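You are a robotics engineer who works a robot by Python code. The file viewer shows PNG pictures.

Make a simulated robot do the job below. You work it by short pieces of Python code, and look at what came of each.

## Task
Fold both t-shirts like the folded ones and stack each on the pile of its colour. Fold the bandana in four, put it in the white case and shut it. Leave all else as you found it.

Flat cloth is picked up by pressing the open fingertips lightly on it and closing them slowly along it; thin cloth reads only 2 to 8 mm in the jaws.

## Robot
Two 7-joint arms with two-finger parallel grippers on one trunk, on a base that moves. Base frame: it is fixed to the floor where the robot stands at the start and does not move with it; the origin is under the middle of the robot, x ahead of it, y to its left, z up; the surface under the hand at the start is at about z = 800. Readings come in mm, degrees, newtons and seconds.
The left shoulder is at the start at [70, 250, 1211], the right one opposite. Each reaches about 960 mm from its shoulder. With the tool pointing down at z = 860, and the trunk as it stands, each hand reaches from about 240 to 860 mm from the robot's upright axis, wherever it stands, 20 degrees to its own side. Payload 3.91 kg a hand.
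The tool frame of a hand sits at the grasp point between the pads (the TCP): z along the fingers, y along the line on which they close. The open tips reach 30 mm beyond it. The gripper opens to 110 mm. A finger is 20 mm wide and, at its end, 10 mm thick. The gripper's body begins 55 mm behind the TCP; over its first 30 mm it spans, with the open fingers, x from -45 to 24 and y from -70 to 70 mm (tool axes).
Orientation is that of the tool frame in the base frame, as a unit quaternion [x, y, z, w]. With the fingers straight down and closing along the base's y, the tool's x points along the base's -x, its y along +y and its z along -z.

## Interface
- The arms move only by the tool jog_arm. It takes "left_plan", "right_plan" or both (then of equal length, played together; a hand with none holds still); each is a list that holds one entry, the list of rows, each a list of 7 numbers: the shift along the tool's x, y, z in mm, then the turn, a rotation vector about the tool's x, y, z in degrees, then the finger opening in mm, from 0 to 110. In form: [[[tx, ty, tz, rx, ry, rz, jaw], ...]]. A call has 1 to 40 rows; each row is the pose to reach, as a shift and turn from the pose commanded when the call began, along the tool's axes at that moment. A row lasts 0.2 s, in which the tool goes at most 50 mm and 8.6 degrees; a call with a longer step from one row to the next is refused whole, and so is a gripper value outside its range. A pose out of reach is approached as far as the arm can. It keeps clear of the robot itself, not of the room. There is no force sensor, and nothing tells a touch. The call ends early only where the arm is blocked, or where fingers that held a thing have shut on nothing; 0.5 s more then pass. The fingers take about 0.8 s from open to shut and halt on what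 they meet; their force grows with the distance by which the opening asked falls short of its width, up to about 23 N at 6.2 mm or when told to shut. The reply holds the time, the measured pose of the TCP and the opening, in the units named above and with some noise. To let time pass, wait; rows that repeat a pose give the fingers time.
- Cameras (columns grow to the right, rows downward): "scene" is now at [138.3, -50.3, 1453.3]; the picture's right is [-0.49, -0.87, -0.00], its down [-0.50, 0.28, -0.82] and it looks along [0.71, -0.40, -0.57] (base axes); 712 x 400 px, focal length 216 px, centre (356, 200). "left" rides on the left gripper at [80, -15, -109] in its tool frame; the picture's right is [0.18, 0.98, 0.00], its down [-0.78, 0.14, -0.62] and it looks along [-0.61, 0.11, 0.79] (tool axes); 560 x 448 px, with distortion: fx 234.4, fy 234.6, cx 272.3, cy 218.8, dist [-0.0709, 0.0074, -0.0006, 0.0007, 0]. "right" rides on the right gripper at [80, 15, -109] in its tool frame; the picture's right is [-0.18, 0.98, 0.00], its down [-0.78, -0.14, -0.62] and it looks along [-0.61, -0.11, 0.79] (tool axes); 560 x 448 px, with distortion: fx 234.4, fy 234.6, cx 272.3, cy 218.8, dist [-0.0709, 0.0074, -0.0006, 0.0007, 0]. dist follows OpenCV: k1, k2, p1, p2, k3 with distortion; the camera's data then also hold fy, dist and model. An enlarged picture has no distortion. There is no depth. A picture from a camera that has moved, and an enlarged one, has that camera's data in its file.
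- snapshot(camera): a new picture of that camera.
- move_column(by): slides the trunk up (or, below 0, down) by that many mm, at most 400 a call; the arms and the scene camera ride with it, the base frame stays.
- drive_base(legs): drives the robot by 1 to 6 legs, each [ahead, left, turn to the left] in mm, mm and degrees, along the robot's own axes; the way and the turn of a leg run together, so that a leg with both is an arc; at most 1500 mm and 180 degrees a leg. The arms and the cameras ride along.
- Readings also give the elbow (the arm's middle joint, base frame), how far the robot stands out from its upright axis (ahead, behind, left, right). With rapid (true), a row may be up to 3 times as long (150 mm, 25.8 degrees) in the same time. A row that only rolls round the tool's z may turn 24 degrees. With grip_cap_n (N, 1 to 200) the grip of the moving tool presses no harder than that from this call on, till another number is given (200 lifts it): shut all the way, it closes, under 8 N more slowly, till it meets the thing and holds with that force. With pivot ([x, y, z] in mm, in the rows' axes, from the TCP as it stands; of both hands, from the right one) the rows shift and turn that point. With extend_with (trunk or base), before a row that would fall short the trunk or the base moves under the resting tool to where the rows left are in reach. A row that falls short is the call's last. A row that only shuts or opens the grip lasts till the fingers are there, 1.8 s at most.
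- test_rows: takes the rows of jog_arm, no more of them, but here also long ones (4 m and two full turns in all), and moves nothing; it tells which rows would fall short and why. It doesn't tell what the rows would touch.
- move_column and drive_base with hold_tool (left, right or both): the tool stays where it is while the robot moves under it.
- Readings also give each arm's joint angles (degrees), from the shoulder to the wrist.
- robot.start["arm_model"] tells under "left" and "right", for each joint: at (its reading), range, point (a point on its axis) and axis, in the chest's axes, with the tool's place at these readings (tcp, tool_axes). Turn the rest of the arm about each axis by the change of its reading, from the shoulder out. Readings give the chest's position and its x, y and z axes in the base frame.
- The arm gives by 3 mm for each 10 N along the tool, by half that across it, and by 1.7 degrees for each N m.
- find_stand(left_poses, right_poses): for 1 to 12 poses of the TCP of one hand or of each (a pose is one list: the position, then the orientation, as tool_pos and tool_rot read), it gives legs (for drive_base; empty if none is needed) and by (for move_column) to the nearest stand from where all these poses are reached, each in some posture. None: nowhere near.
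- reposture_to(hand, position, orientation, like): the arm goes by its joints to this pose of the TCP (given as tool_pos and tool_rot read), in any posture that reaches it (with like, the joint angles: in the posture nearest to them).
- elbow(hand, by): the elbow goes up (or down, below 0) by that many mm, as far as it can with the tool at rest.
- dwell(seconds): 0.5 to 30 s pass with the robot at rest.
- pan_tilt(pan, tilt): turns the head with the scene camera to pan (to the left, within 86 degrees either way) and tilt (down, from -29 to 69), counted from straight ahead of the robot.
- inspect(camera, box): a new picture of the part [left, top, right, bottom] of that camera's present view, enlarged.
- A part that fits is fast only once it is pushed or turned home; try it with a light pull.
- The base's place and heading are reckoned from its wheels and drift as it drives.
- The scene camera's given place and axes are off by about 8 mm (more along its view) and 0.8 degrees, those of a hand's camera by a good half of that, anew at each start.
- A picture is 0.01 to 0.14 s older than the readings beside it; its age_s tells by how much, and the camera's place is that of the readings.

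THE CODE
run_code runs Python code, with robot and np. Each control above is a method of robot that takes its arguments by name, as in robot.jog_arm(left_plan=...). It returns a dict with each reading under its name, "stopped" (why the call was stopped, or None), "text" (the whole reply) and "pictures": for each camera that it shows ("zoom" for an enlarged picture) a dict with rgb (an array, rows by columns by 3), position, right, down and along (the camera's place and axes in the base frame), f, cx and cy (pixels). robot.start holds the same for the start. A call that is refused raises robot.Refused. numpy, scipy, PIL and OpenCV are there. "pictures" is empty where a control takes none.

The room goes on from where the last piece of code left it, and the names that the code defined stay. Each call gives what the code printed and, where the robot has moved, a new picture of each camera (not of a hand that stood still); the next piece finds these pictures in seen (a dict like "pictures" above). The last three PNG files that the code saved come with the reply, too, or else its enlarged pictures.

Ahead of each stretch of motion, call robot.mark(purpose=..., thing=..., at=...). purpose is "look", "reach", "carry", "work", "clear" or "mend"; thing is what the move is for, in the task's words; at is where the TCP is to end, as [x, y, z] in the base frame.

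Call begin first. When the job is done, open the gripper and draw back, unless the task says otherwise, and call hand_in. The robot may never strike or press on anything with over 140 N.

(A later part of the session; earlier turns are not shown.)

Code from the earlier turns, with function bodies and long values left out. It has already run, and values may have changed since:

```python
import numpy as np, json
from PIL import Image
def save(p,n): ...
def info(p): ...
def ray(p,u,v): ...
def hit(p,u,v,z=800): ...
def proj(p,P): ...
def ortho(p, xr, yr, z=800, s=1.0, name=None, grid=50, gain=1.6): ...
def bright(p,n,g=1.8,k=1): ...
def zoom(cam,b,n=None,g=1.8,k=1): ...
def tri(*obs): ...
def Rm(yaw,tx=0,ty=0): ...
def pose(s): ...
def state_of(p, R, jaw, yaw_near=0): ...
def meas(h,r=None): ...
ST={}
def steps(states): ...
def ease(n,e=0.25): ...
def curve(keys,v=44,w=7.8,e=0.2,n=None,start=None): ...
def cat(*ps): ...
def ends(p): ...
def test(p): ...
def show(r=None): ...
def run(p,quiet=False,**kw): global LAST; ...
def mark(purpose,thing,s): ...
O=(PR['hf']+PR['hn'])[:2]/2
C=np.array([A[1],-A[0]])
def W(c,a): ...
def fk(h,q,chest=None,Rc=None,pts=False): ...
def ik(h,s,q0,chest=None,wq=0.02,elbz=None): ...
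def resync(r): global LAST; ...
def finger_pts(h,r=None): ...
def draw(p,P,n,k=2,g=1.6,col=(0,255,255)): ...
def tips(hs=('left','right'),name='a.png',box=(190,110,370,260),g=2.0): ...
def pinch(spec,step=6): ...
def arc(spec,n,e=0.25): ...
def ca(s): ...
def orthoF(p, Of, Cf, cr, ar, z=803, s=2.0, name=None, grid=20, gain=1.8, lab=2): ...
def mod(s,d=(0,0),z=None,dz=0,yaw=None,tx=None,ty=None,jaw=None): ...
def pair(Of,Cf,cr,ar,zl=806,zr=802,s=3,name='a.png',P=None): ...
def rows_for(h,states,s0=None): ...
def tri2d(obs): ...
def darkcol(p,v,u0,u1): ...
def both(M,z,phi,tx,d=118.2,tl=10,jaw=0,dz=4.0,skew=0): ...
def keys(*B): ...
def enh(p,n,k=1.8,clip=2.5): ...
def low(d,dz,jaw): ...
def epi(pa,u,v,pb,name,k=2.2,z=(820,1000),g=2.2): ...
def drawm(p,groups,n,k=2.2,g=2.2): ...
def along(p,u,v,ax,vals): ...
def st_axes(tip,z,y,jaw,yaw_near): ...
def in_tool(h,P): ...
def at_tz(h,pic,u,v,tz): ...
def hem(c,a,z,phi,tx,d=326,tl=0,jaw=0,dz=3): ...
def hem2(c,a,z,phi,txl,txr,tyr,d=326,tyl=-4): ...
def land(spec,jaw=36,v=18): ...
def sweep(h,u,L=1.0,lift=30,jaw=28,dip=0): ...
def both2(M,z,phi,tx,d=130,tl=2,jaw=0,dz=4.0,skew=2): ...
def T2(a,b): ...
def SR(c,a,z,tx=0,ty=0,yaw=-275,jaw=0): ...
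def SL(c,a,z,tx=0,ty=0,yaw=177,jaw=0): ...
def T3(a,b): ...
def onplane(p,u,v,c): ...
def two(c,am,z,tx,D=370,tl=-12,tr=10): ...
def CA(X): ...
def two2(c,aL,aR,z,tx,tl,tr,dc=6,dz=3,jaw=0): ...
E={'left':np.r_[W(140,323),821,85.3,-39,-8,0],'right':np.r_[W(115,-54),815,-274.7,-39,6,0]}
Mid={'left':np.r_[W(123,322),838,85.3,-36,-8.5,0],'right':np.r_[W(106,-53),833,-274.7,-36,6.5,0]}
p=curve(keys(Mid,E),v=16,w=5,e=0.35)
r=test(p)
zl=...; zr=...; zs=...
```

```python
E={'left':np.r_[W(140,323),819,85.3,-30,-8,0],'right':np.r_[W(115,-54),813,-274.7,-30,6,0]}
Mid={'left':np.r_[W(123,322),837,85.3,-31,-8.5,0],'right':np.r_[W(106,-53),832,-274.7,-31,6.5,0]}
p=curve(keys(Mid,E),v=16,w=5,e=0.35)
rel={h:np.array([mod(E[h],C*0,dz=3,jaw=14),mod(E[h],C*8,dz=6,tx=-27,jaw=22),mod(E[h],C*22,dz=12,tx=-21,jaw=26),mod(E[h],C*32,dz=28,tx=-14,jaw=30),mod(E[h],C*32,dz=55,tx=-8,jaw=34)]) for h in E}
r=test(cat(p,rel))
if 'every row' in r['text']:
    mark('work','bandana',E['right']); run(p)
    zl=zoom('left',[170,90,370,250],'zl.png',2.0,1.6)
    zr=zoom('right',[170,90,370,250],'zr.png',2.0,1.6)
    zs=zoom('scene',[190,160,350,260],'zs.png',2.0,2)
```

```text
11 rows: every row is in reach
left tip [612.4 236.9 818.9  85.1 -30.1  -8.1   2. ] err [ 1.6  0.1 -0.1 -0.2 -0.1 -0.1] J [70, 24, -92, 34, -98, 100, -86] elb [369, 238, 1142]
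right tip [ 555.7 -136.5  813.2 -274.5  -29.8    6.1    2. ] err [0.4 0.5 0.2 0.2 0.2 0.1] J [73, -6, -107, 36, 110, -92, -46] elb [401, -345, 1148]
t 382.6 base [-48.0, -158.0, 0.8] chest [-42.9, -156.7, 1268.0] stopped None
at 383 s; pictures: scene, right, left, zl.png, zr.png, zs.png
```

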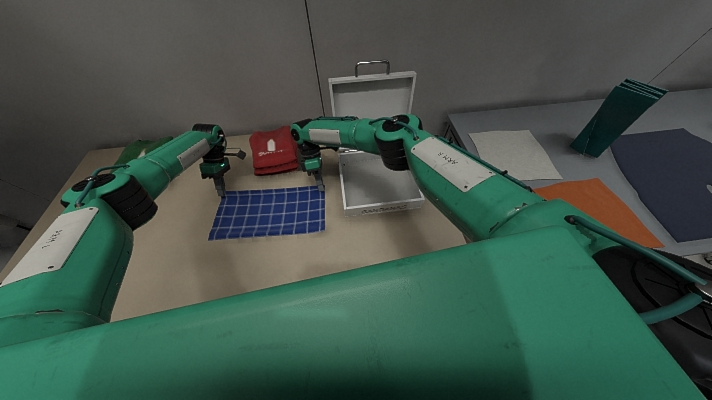

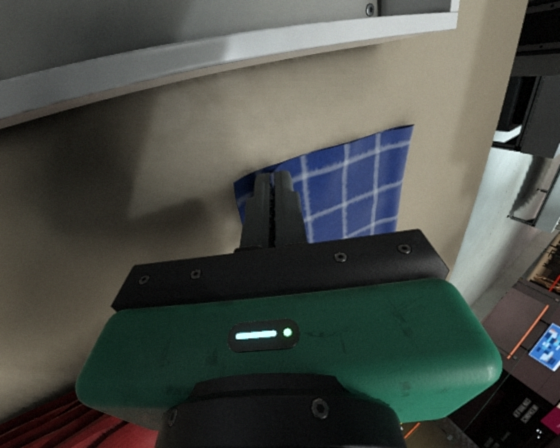

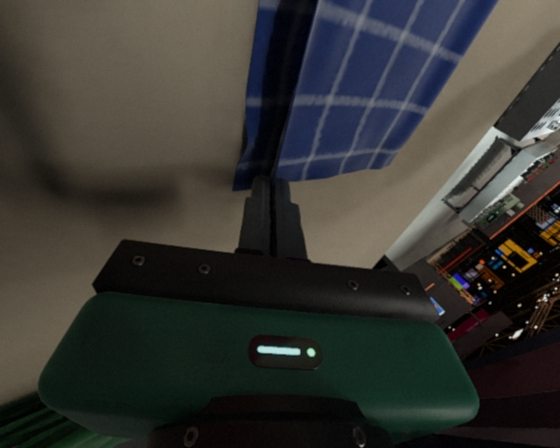

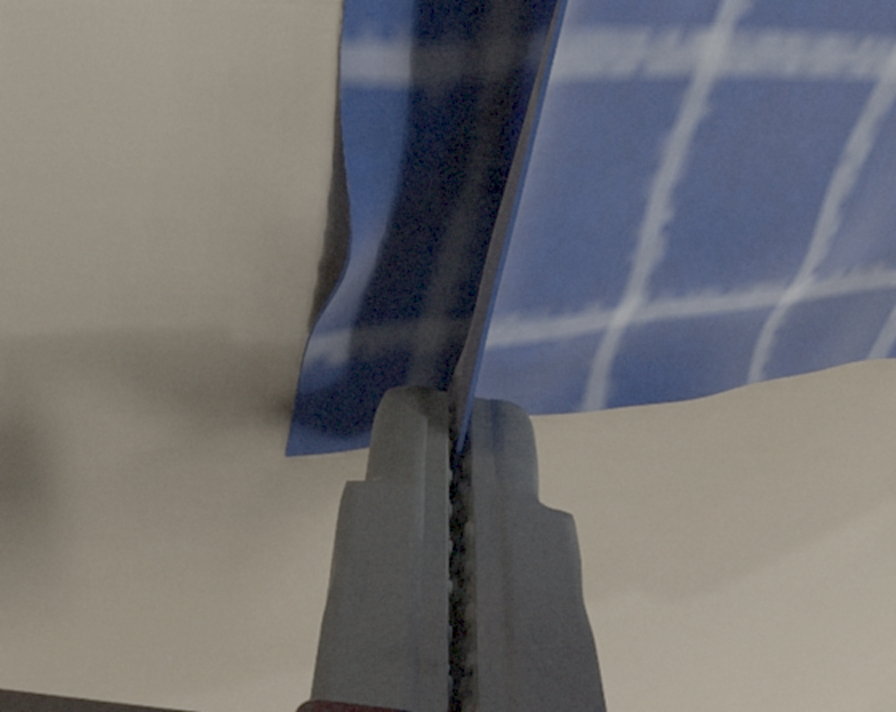

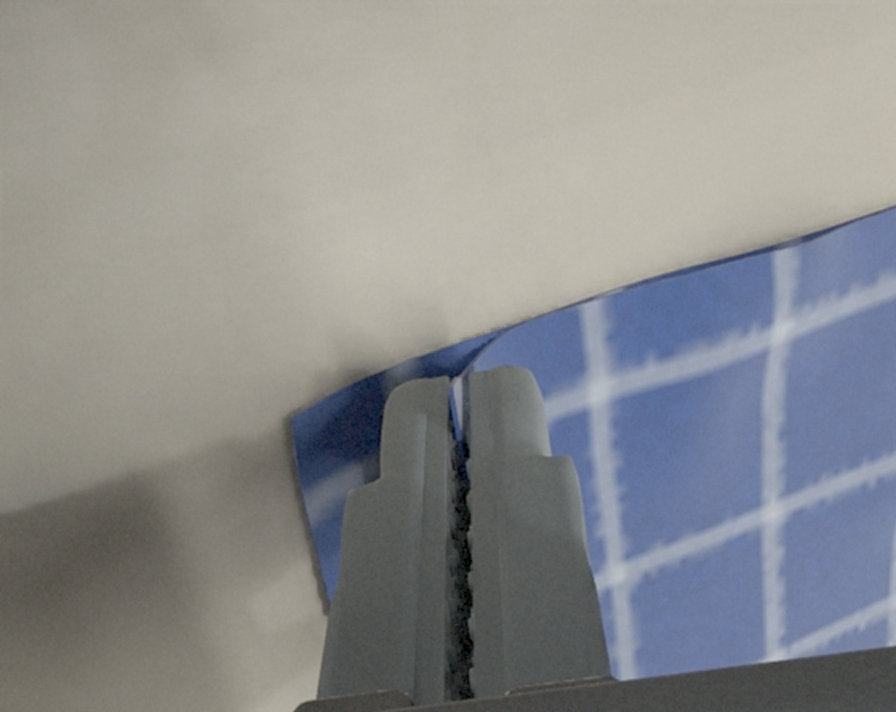

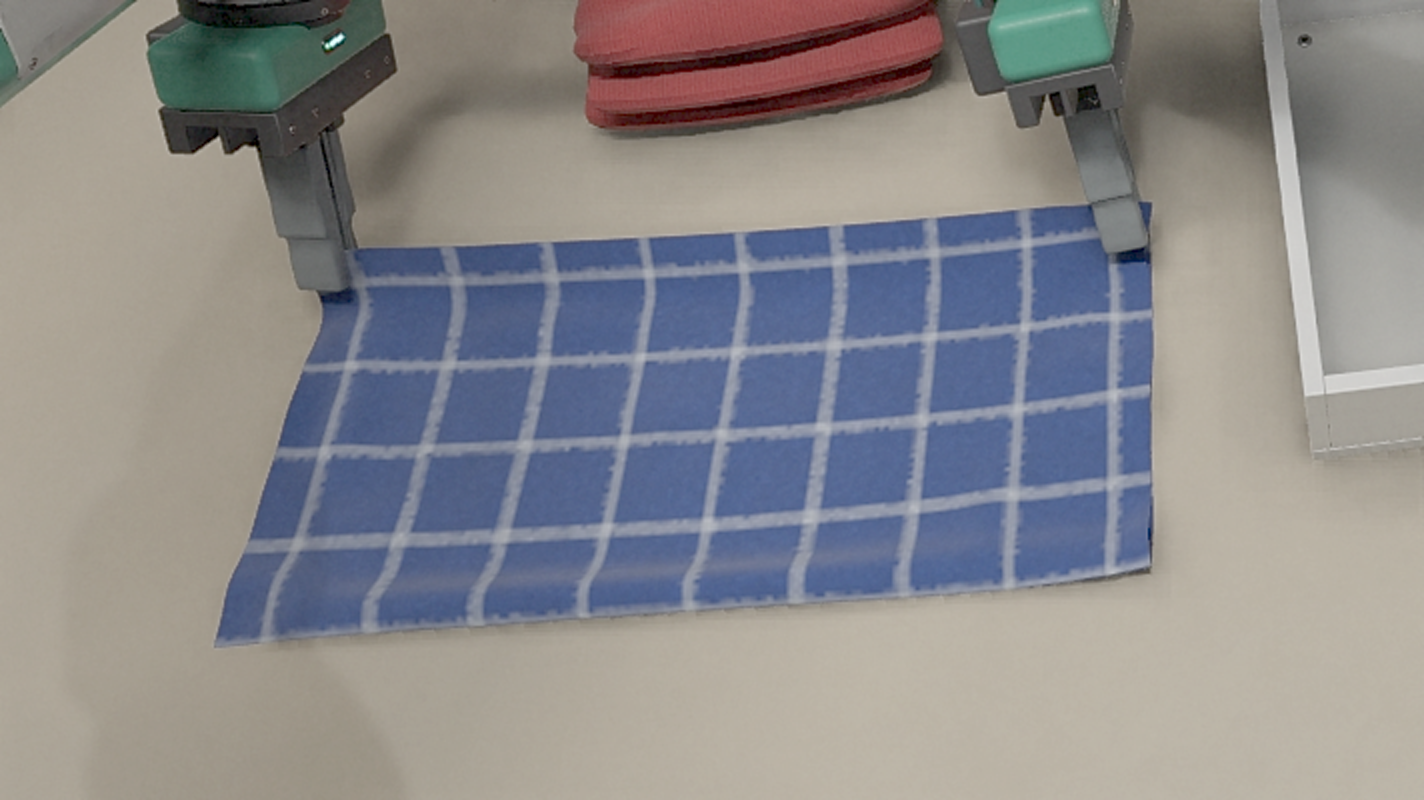

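```python
print('L top2',CA(hit(zl,597/1.6,408/1.6,809)),'top3',CA(hit(zl,757/1.6,380/1.6,808)),'corner',CA(hit(zl,286/1.6,456/1.6,806)))
print('R top2',CA(hit(zr,595/1.6,300/1.6,804)),'top3',CA(hit(zr,786/1.6,250/1.6,803)),'corner',CA(hit(zr,292/1.6,415/1.6,801)))
mark('clear','bandana',rel['right'][-1]); run(rel)
zs=zoom('scene',[190,160,350,260],'zs.png',2.0,2)
orthoF(zs,O,C,(-100,180),(-110,360),803,2.8,'o.png',20,2.0);
```

```text
L top2 [103.5 332.8] top3 [ 60.8 335.3] corner [163.9 332. ]
R top2 [ 80.6 -66.2] top3 [ 37.  -62.4] corner [136.  -64.3]
left tip [642.1 234.2 874.5  85.3  -8.3  -8.1  33.5] err [-0.6  0.   0.5 -0.  -0.3 -0.1] J [75, 38, -89, 63, -102, 87, -70] elb [329, 329, 1181]
right tip [ 586.9 -140.   869.  -274.7   -8.     6.2   33.9] err [-0.2 -0.4  1.   0.  -0.   0.2] J [86, 3, -113, 62, 102, -76, -28] elb [422, -405, 1229]
t 385.0 base [-48.0, -158.1, 0.8] chest [-42.9, -156.6, 1266.5] stopped None
at 385 s; pictures: scene, right, left, zs.png, o.png
```

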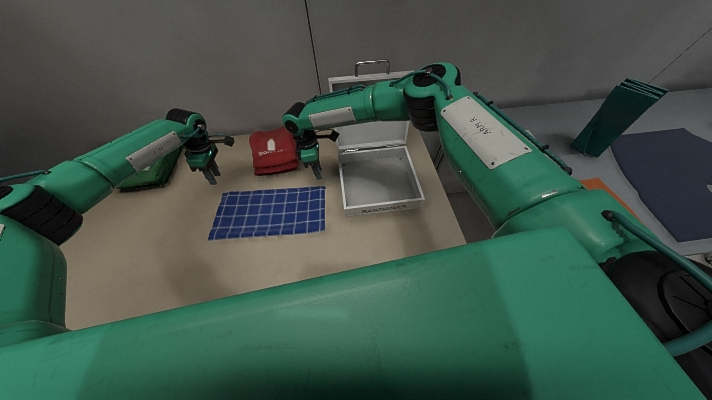

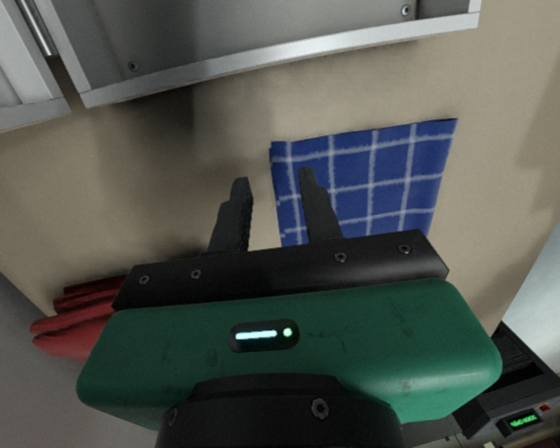

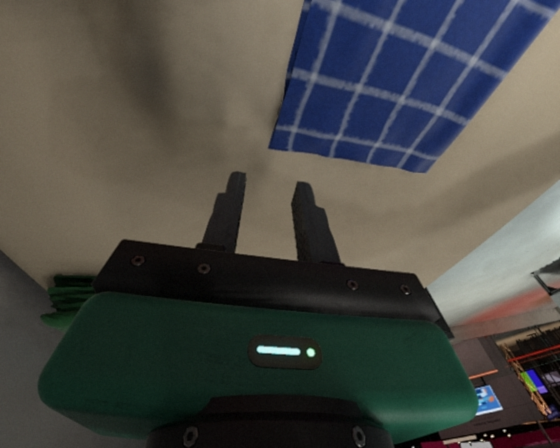

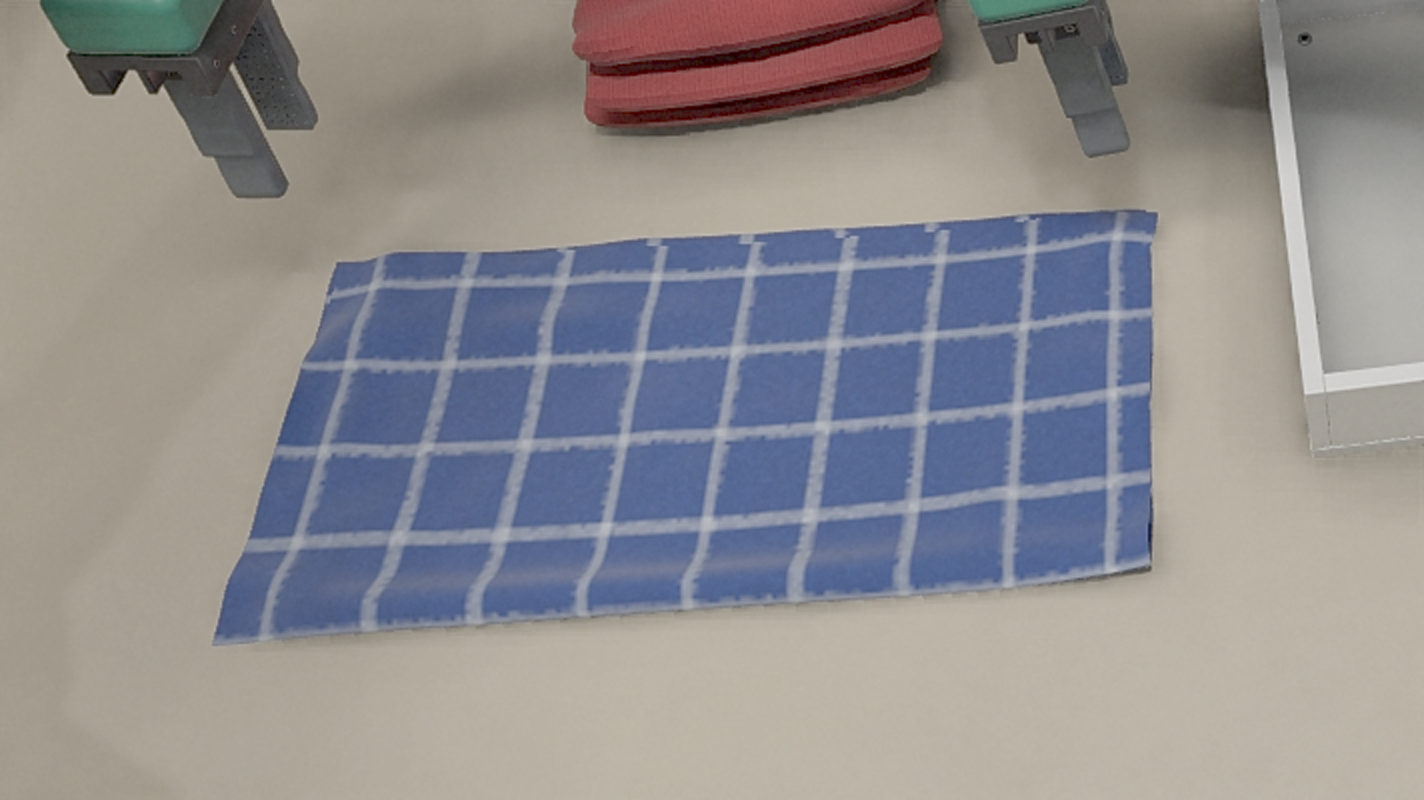

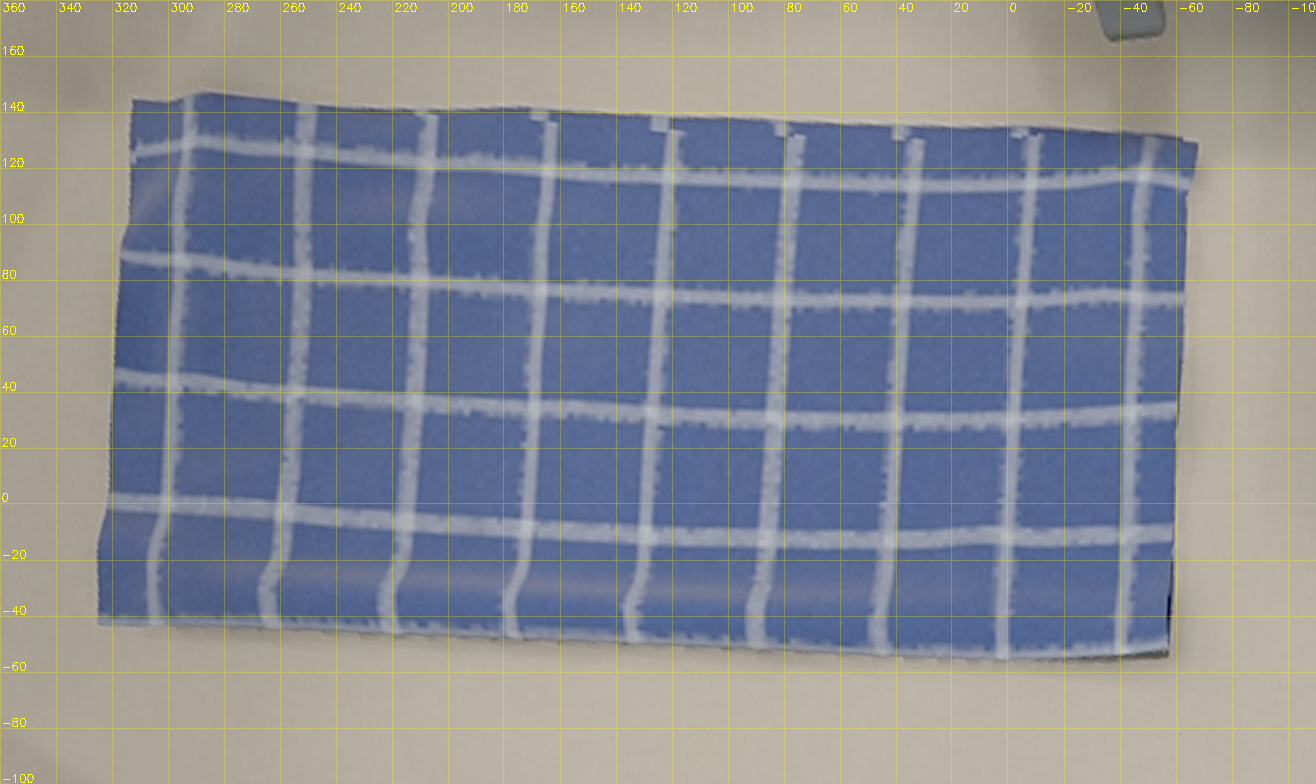

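```python
phi=-7.0
HL=np.r_[W(134,138),866,phi+180,0,-2,44]; HR=np.r_[W(-32,133),862,phi-360,0,-2,44]
p=curve({'left':[np.r_[W(160,235),890,128,-3,-5,40],HL],'right':[np.r_[W(40,15),890,-320,-3,2,40],HR]},v=40,e=0.3)
r=test(p)
if 'every row' in r['text']:
    mark('reach','bandana',HL); run(p)
    pl=robot.snapshot(camera='left')['pictures']['left']; pr=robot.snapshot(camera='right')['pictures']['right']
    zl=zoom('left',[60,60,500,260]); zr=zoom('right',[60,60,500,260])
    orthoF(zl,O,C,(40,190),(-90,360),807,3,'a.png',20,2.0); orthoF(zr,O,C,(-90,60),(-90,360),802,3,'b.png',20,2.0)
    Image.fromarray(np.vstack([np.array(Image.open('a.png')),np.array(Image.open('b.png'))])).save('o.png')
```

```text
18 rows: every row is in reach
left tip [589.7  52.3 866.4 173.   -0.2  -1.8  42.5] err [-0.1 -0.6  0.4  0.  -0.2  0.2] J [68, 35, -83, 83, -106, 84, 41] elb [332, 308, 1145]
right tip [ 423.6   61.   862.4 -366.9    0.1   -1.7   42.9] err [-0.3 -0.3  0.4  0.1  0.1  0.3] J [86, -16, -115, 75, 91, -66, 99] elb [401, -278, 1235]
t 389.7 base [-48.0, -158.0, 0.8] chest [-43.9, -156.1, 1266.9] stopped None
at 390 s; pictures: scene, right, left, a.png, b.png, o.png
```

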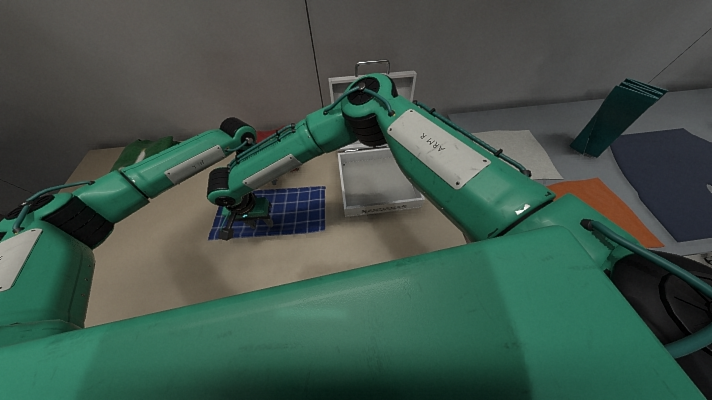

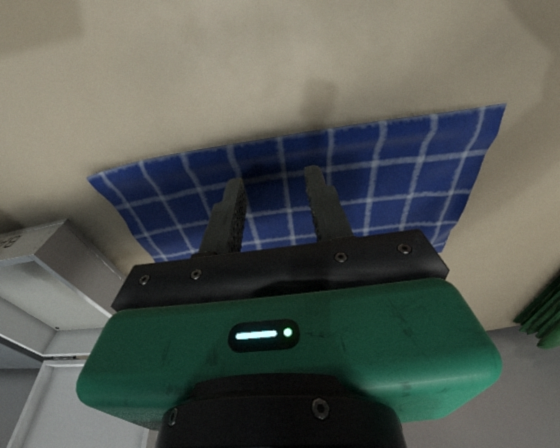

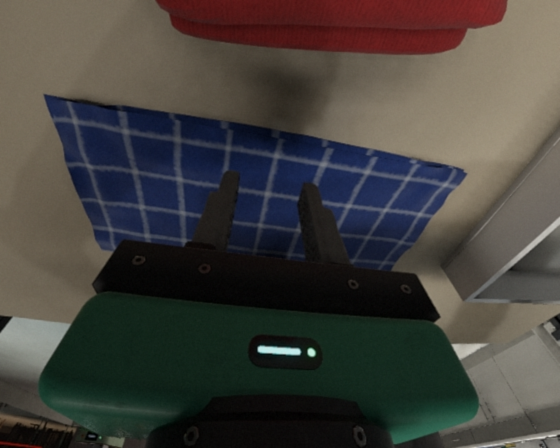

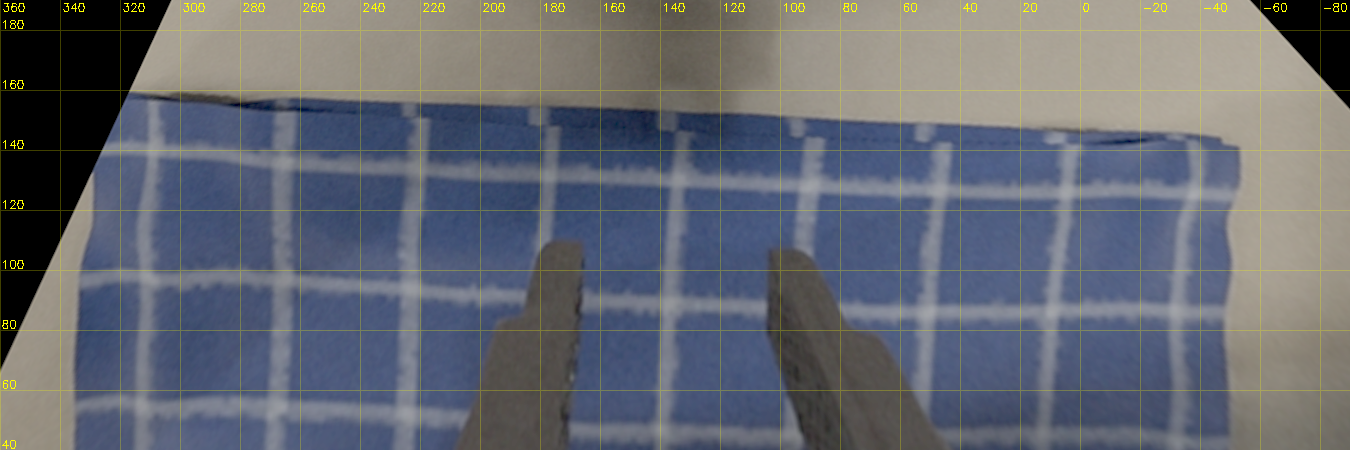

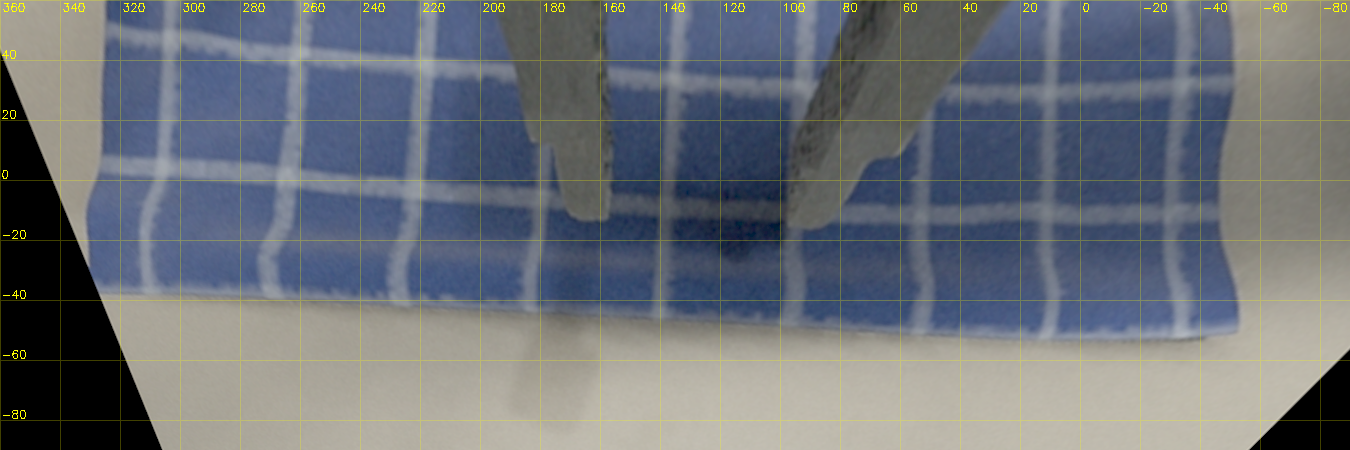

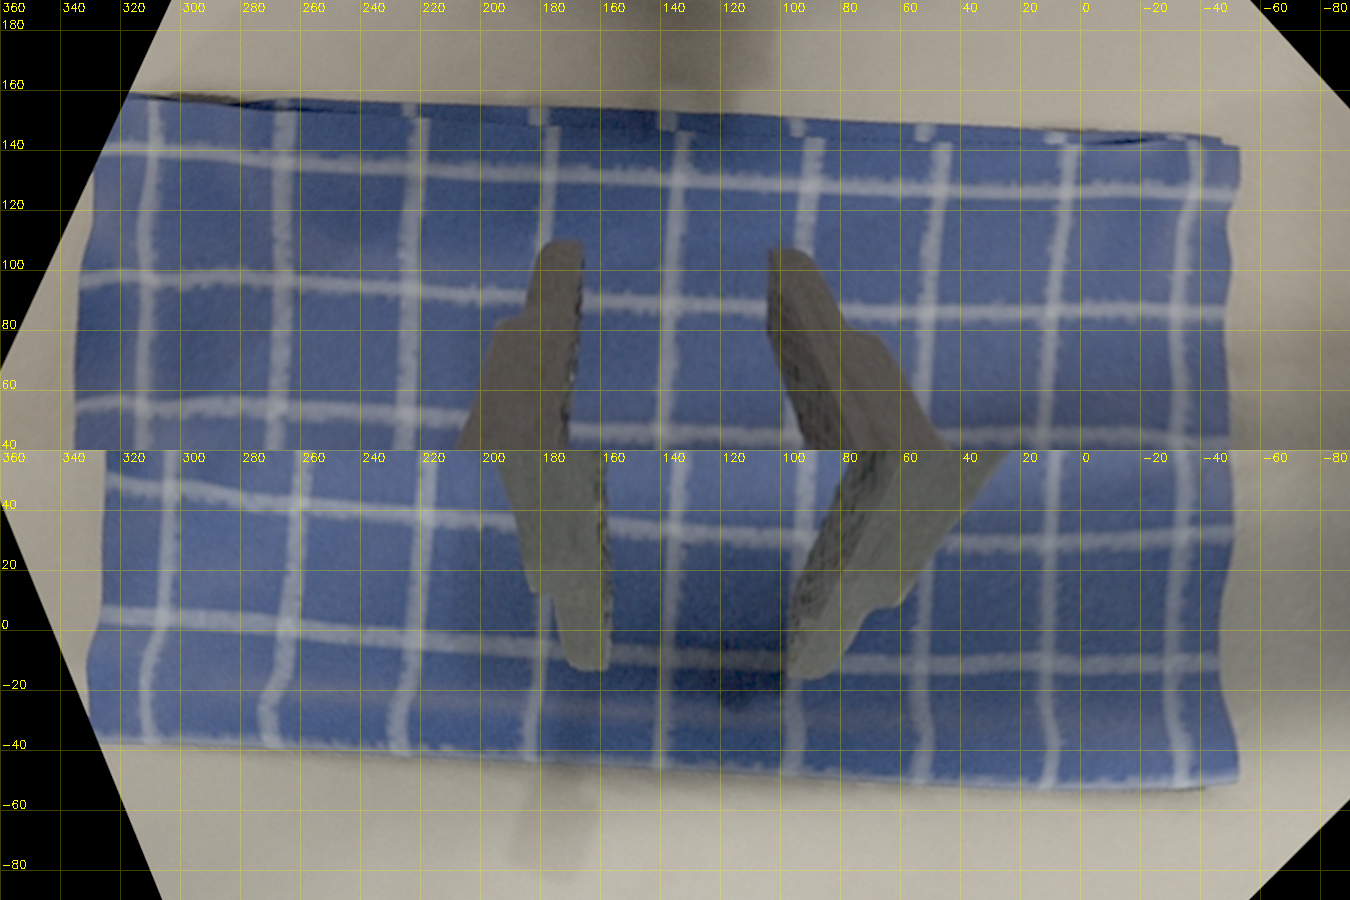

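```python
p=land({'left':(W(143,136),802.5),'right':(W(-31,139),797.5)},jaw=44)
mark('reach','bandana',p['left'][-1]); run(p)
zl=zoom('left',[180,110,370,262],'zl.png',2.2,1.5); zr=zoom('right',[180,110,370,262],'zr.png',2.2,1.5)
```

```text
left tip [598.2  50.  805.1 173.   -0.1  -1.8  42.5] err [-0.4 -0.2  2.6  0.  -0.1  0.2] J [64, 31, -85, 76, -108, 78, 38] elb [334, 288, 1119]
right tip [ 425.3   67.3  799.8 -366.8    0.1   -2.    42.9] err [-0.1  0.1  2.3  0.2  0.1  0. ] J [75, -16, -113, 68, 81, -68, 96] elb [387, -273, 1166]
t 391.3 base [-48.0, -158.0, 0.8] chest [-44.6, -156.4, 1268.3] stopped None
at 391 s; pictures: scene, right, left, zl.png, zr.png
```

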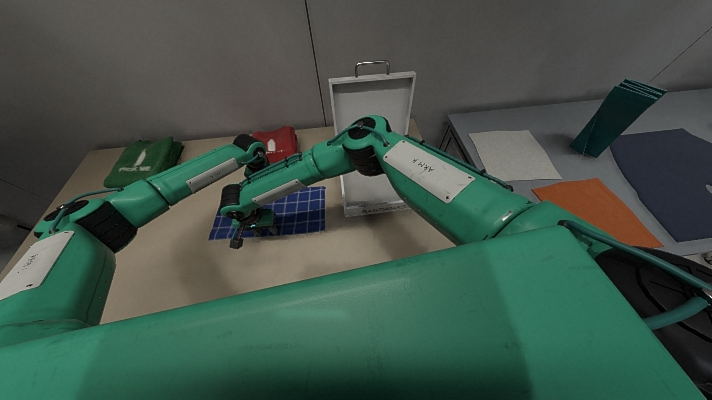

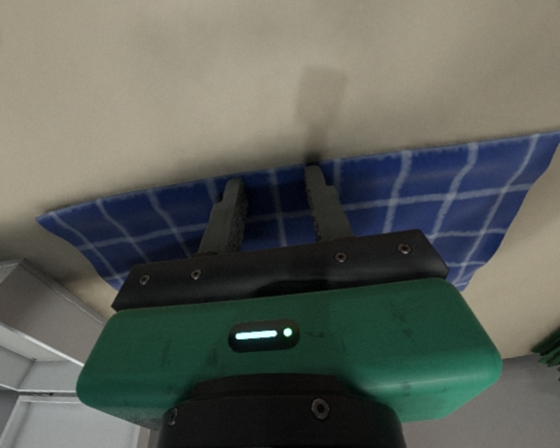

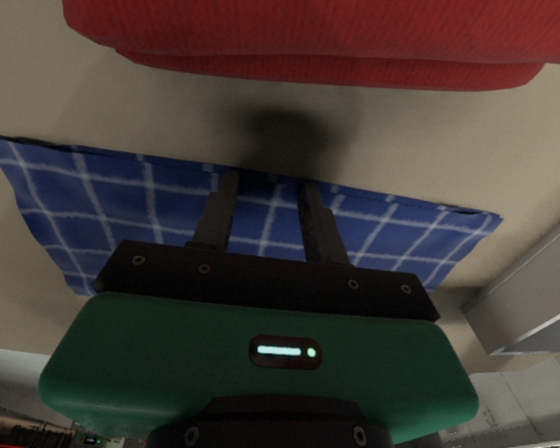

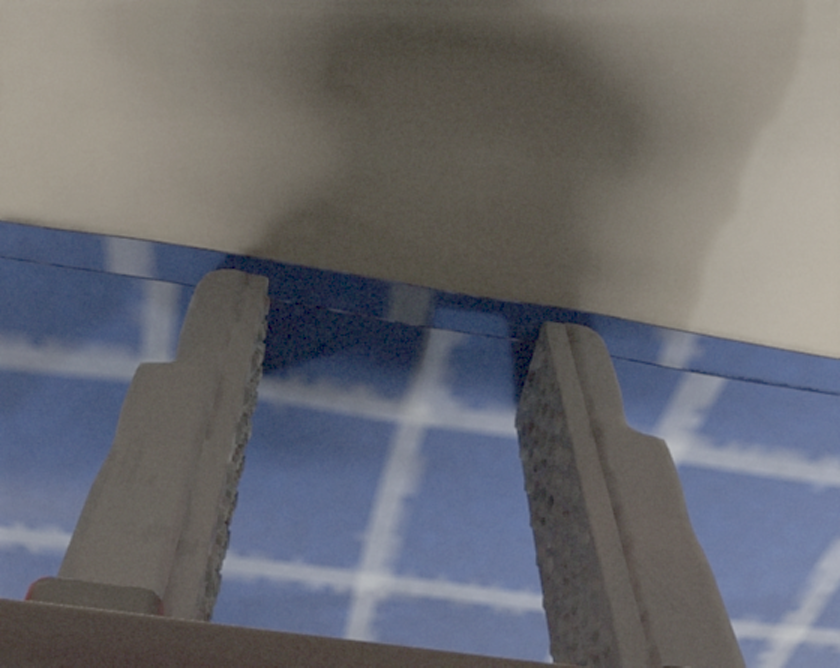

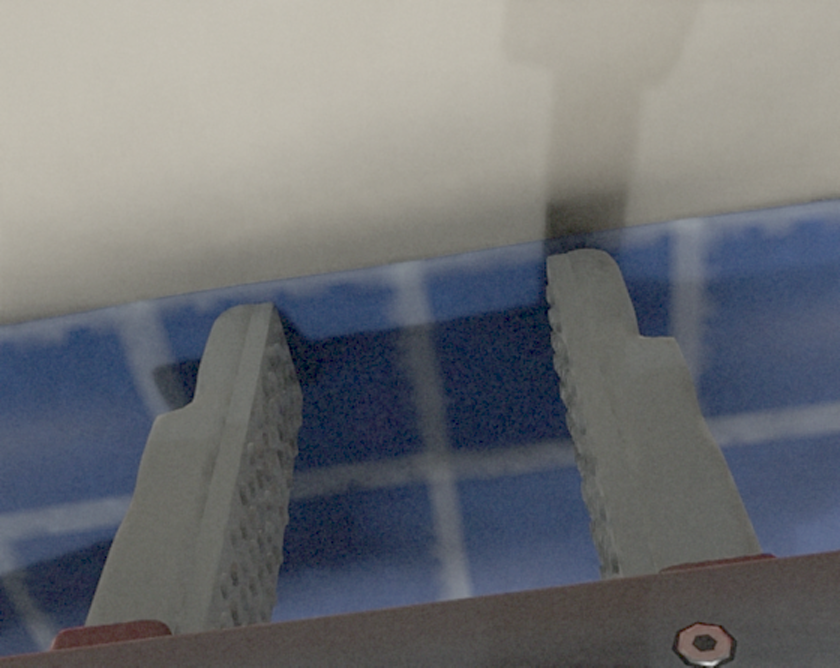

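```python
p=pinch({'left':((0,0),801.3),'right':((0,0),796.2)},step=7)
mark('work','bandana',p['left'][-1]); run(p)
zl=zoom('left',[180,110,370,262],'zl.png',2.2,1.5); zr=zoom('right',[180,110,370,262],'zr.png',2.2,1.5)
```

```text
left tip [598.7  49.5 805.  172.8  -0.   -1.8   2.3] err [ 0.1 -0.6  3.7 -0.2 -0.   0.2] J [64, 31, -85, 75, -108, 78, 37] elb [335, 287, 1118]
right tip [ 425.2   67.5  799.7 -367.1   -0.    -2.     6.2] err [-0.2  0.2  3.5 -0.1 -0.   0. ] J [75, -16, -113, 68, 81, -68, 97] elb [387, -273, 1165]
t 398.9 base [-48.0, -158.1, 0.8] chest [-45.1, -156.7, 1268.0] stopped None
at 399 s; pictures: scene, right, left, zl.png, zr.png
```

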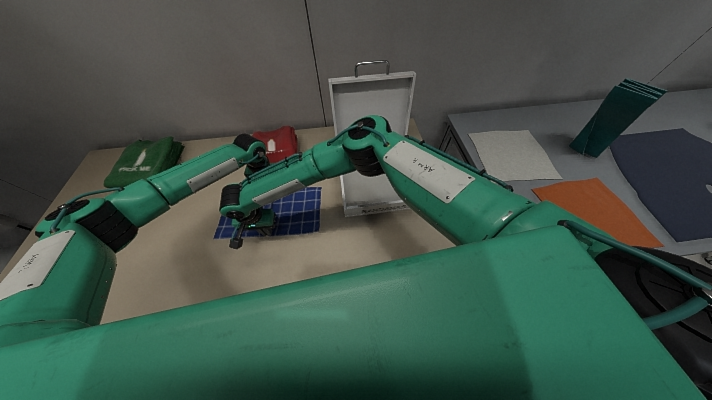

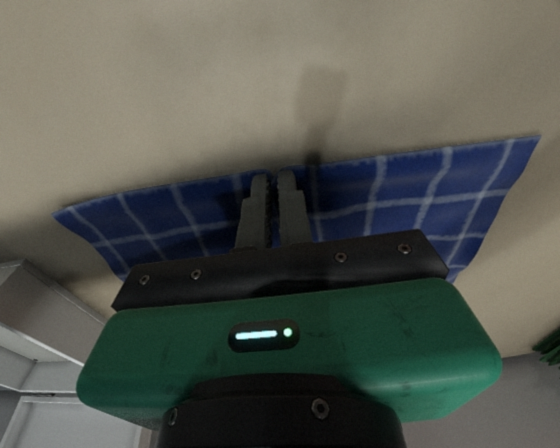

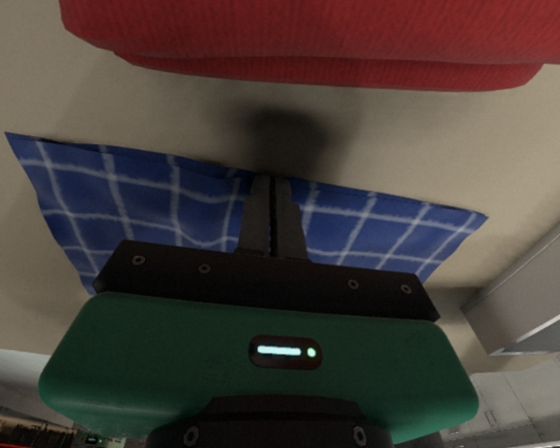

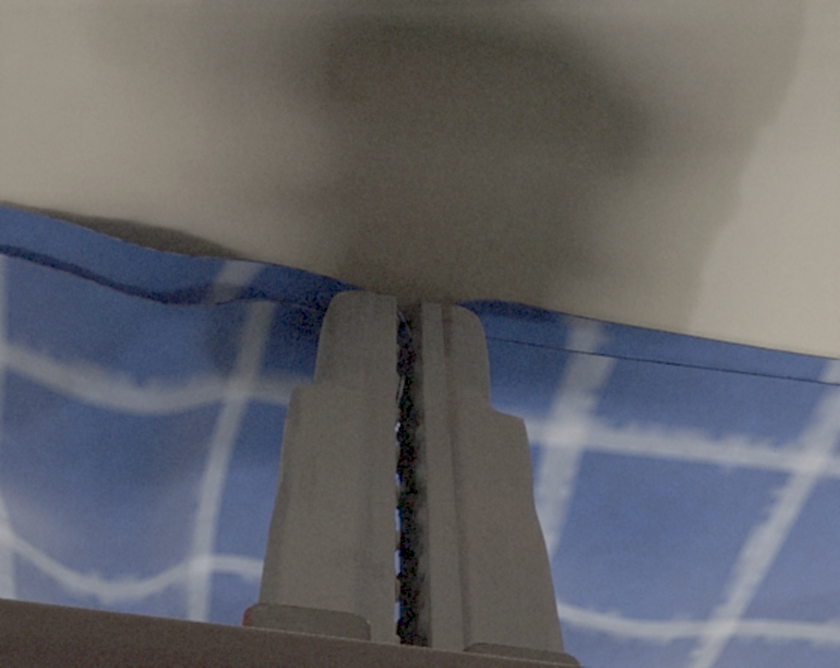

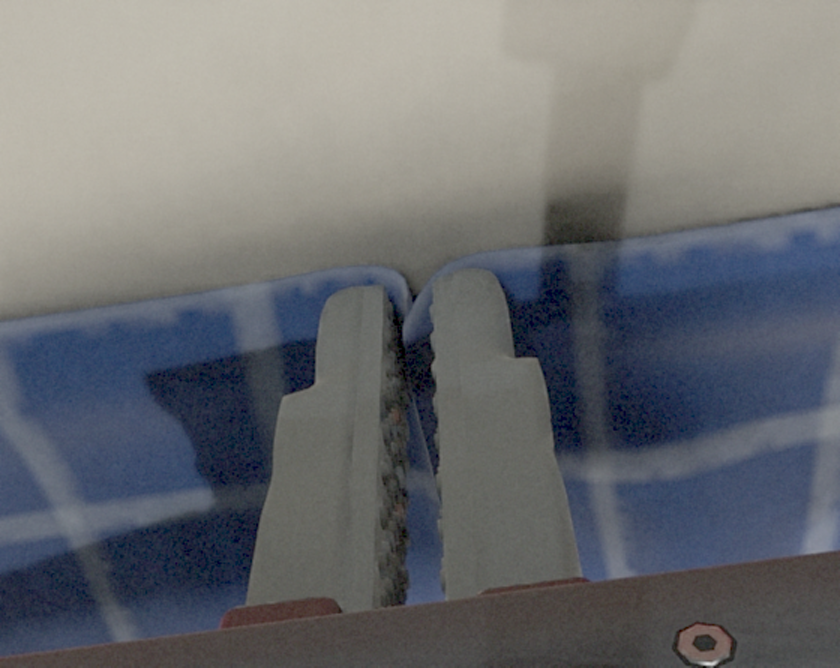

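```python
p=curve({h:[mod(ST[h],dz=20),mod(ST[h],dz=85)] for h in ST},v=20,e=0.3)
mark('work','bandana',p['left'][-1]); run(p)
zl=zoom('left',[130,70,410,262],'zl.png',2.4,1.6); zr=zoom('right',[130,70,410,262],'zr.png',2.4,1.6)
```

```text
left tip [598.5  50.2 886.6 172.8  -0.   -2.    2.3] err [-0.1  0.1  0.3 -0.2 -0.   0. ] J [70, 34, -82, 82, -105, 86, 40] elb [338, 305, 1153]
right tip [ 425.6   67.7  882.  -367.1    0.1   -1.8    2.7] err [ 0.1  0.5  0.8 -0.1  0.1  0.2] J [83, -14, -108, 75, 85, -73, 99] elb [402, -287, 1214]
t 400.7 base [-48.0, -158.1, 0.8] chest [-43.5, -156.0, 1267.4] stopped None
at 401 s; pictures: scene, right, left, zl.png, zr.png
```

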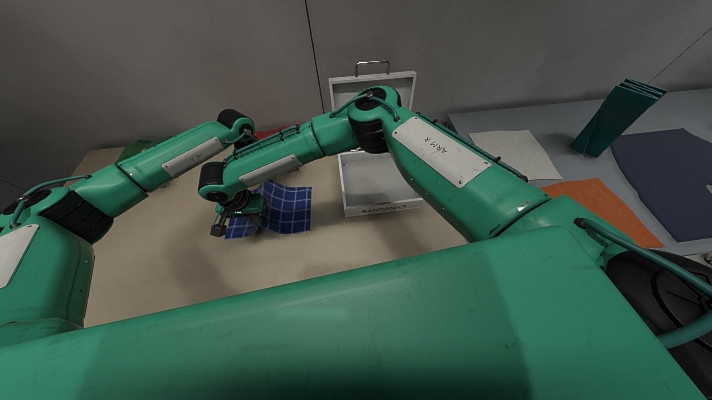

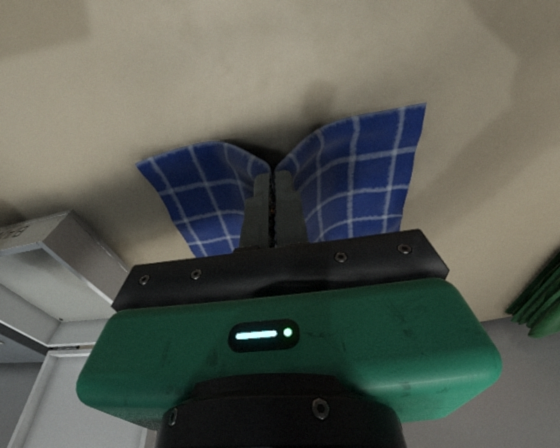

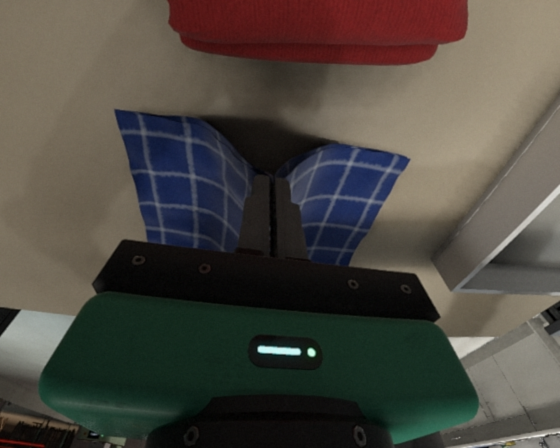

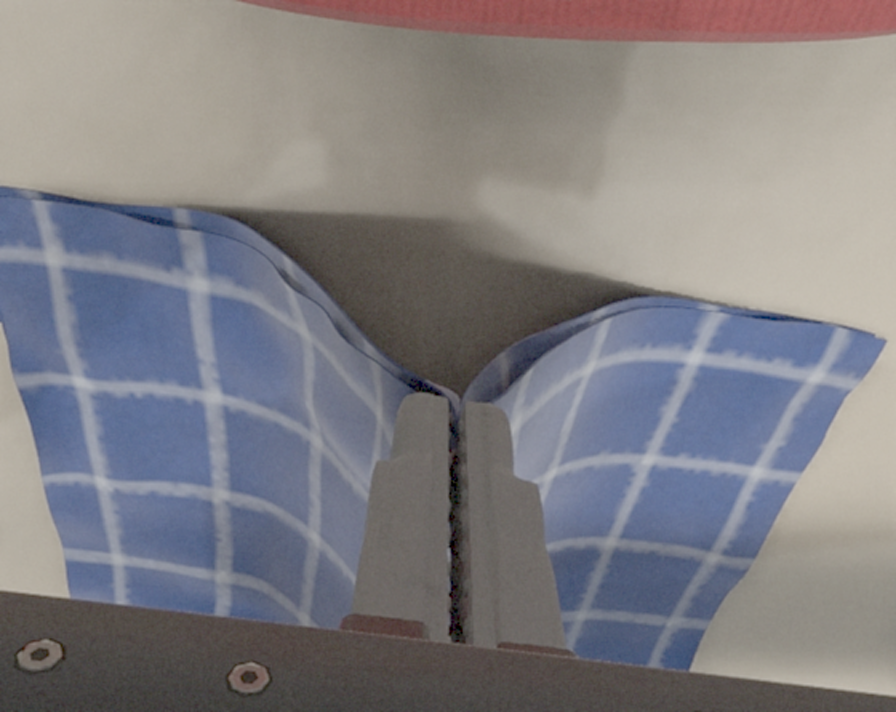

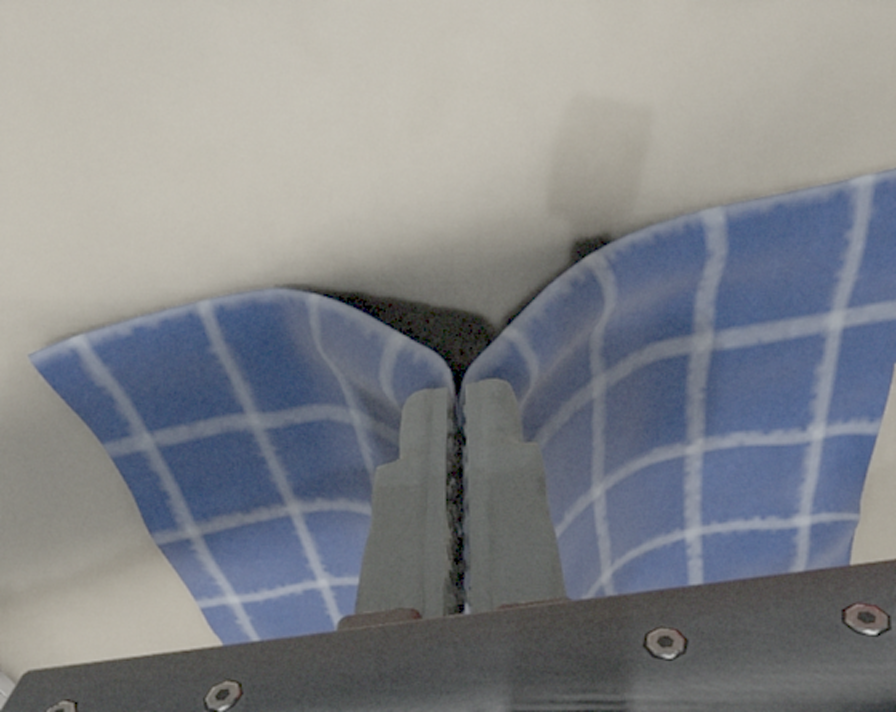

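```python
def pk(M,z,ang,lean=0,tl=2,half=81.5,off=(9,10,4),jaw=0):
    """M=(c,a) of the crease middle; ang = direction right->left hand in the table frame (deg); lean>0: fingers toward +C at ang=90"""
    u=np.array([np.cos(np.radians(ang)),np.sin(np.radians(ang))]); M=np.array(M,float)
    l=M+half*u+np.array(off[:2]); r_=M-half*u; ph=ang-4.67
    return {'left':np.r_[W(*l),z+off[2],ph+180,-lean,-tl,jaw],'right':np.r_[W(*r_),z,ph-360,lean,-tl,jaw]}
print(ca(ST['left']),ca(ST['right']))
B=[pk((50,135),1000,0,off=(11,4,5)),pk((80,60),1060,35,off=(10,6,4)),pk((140,-100),1070,72),pk((205,-250),1055,90),pk((215,-267),1000,91),pk((160,-267),935,91,8),pk((100,-267),870,91,15),pk((55,-267),822,91,20)]
p=curve(keys(*B),v=30,w=6,e=0.2)
r=test(p)
```

```text
(np.float64(143.00000000000003), np.float64(136.00000000000003)) (np.float64(-30.999999999999964), np.float64(139.00000000000003))
42 rows: every row is in reach
at 401 s; pictures: scene
```

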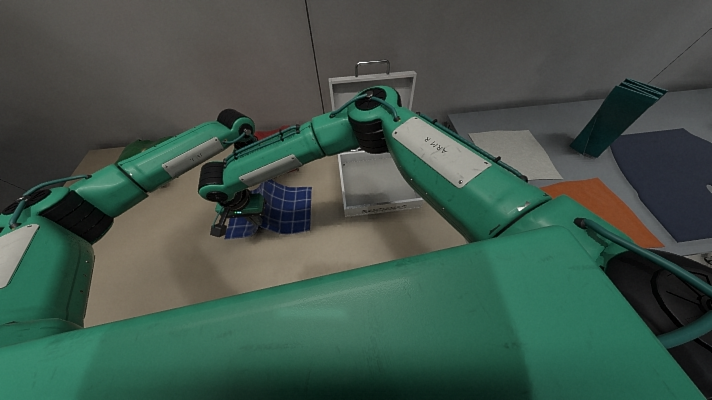

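```python
B=[pk((50,135),985,-1,off=(11,4,5)),pk((70,85),1055,22,off=(10,6,4)),pk((130,-90),1070,66),pk((190,-240),1055,88),pk((200,-264),1030,91)]
p=curve(keys(*B),v=30,w=6,e=0.25)
r=test(p)
if 'every row' in r['text']:
    mark('carry','bandana',B[-1]['right']); run(p)
    ps=robot.snapshot(camera='scene')['pictures']['scene']
    zs=zoom('scene',[315,100,455,230],'zs.png',2.0,2.2)
    pl=robot.snapshot(camera='left')['pictures']['left']; pr=robot.snapshot(camera='right')['pictures']['right']
    bright(pl,'l.png',1.8,2); bright(pr,'r.png',1.8,2)
```

```text
31 rows: every row is in reach
left tip [ 638.5 -265.4 1033.3  266.3    0.2   -1.5    2.3] err [ 0.7 -2.8 -0.7  0.   0.2  0.5] J [83, -6, -78, 53, -102, 94, 143] elb [413, 38, 1225]
right tip [ 617.6 -435.1 1030.3 -273.6    0.    -2.2    2.7] err [-0.1 -0.5  0.3  0.   0.  -0.2] J [92, 45, -96, 86, 93, -84, -44] elb [323, -673, 1278]
t 408.2 base [-48.0, -158.1, 0.8] chest [-43.1, -160.1, 1267.1] stopped None
at 409 s; pictures: scene, right, left, zs.png, l.png, r.png
```

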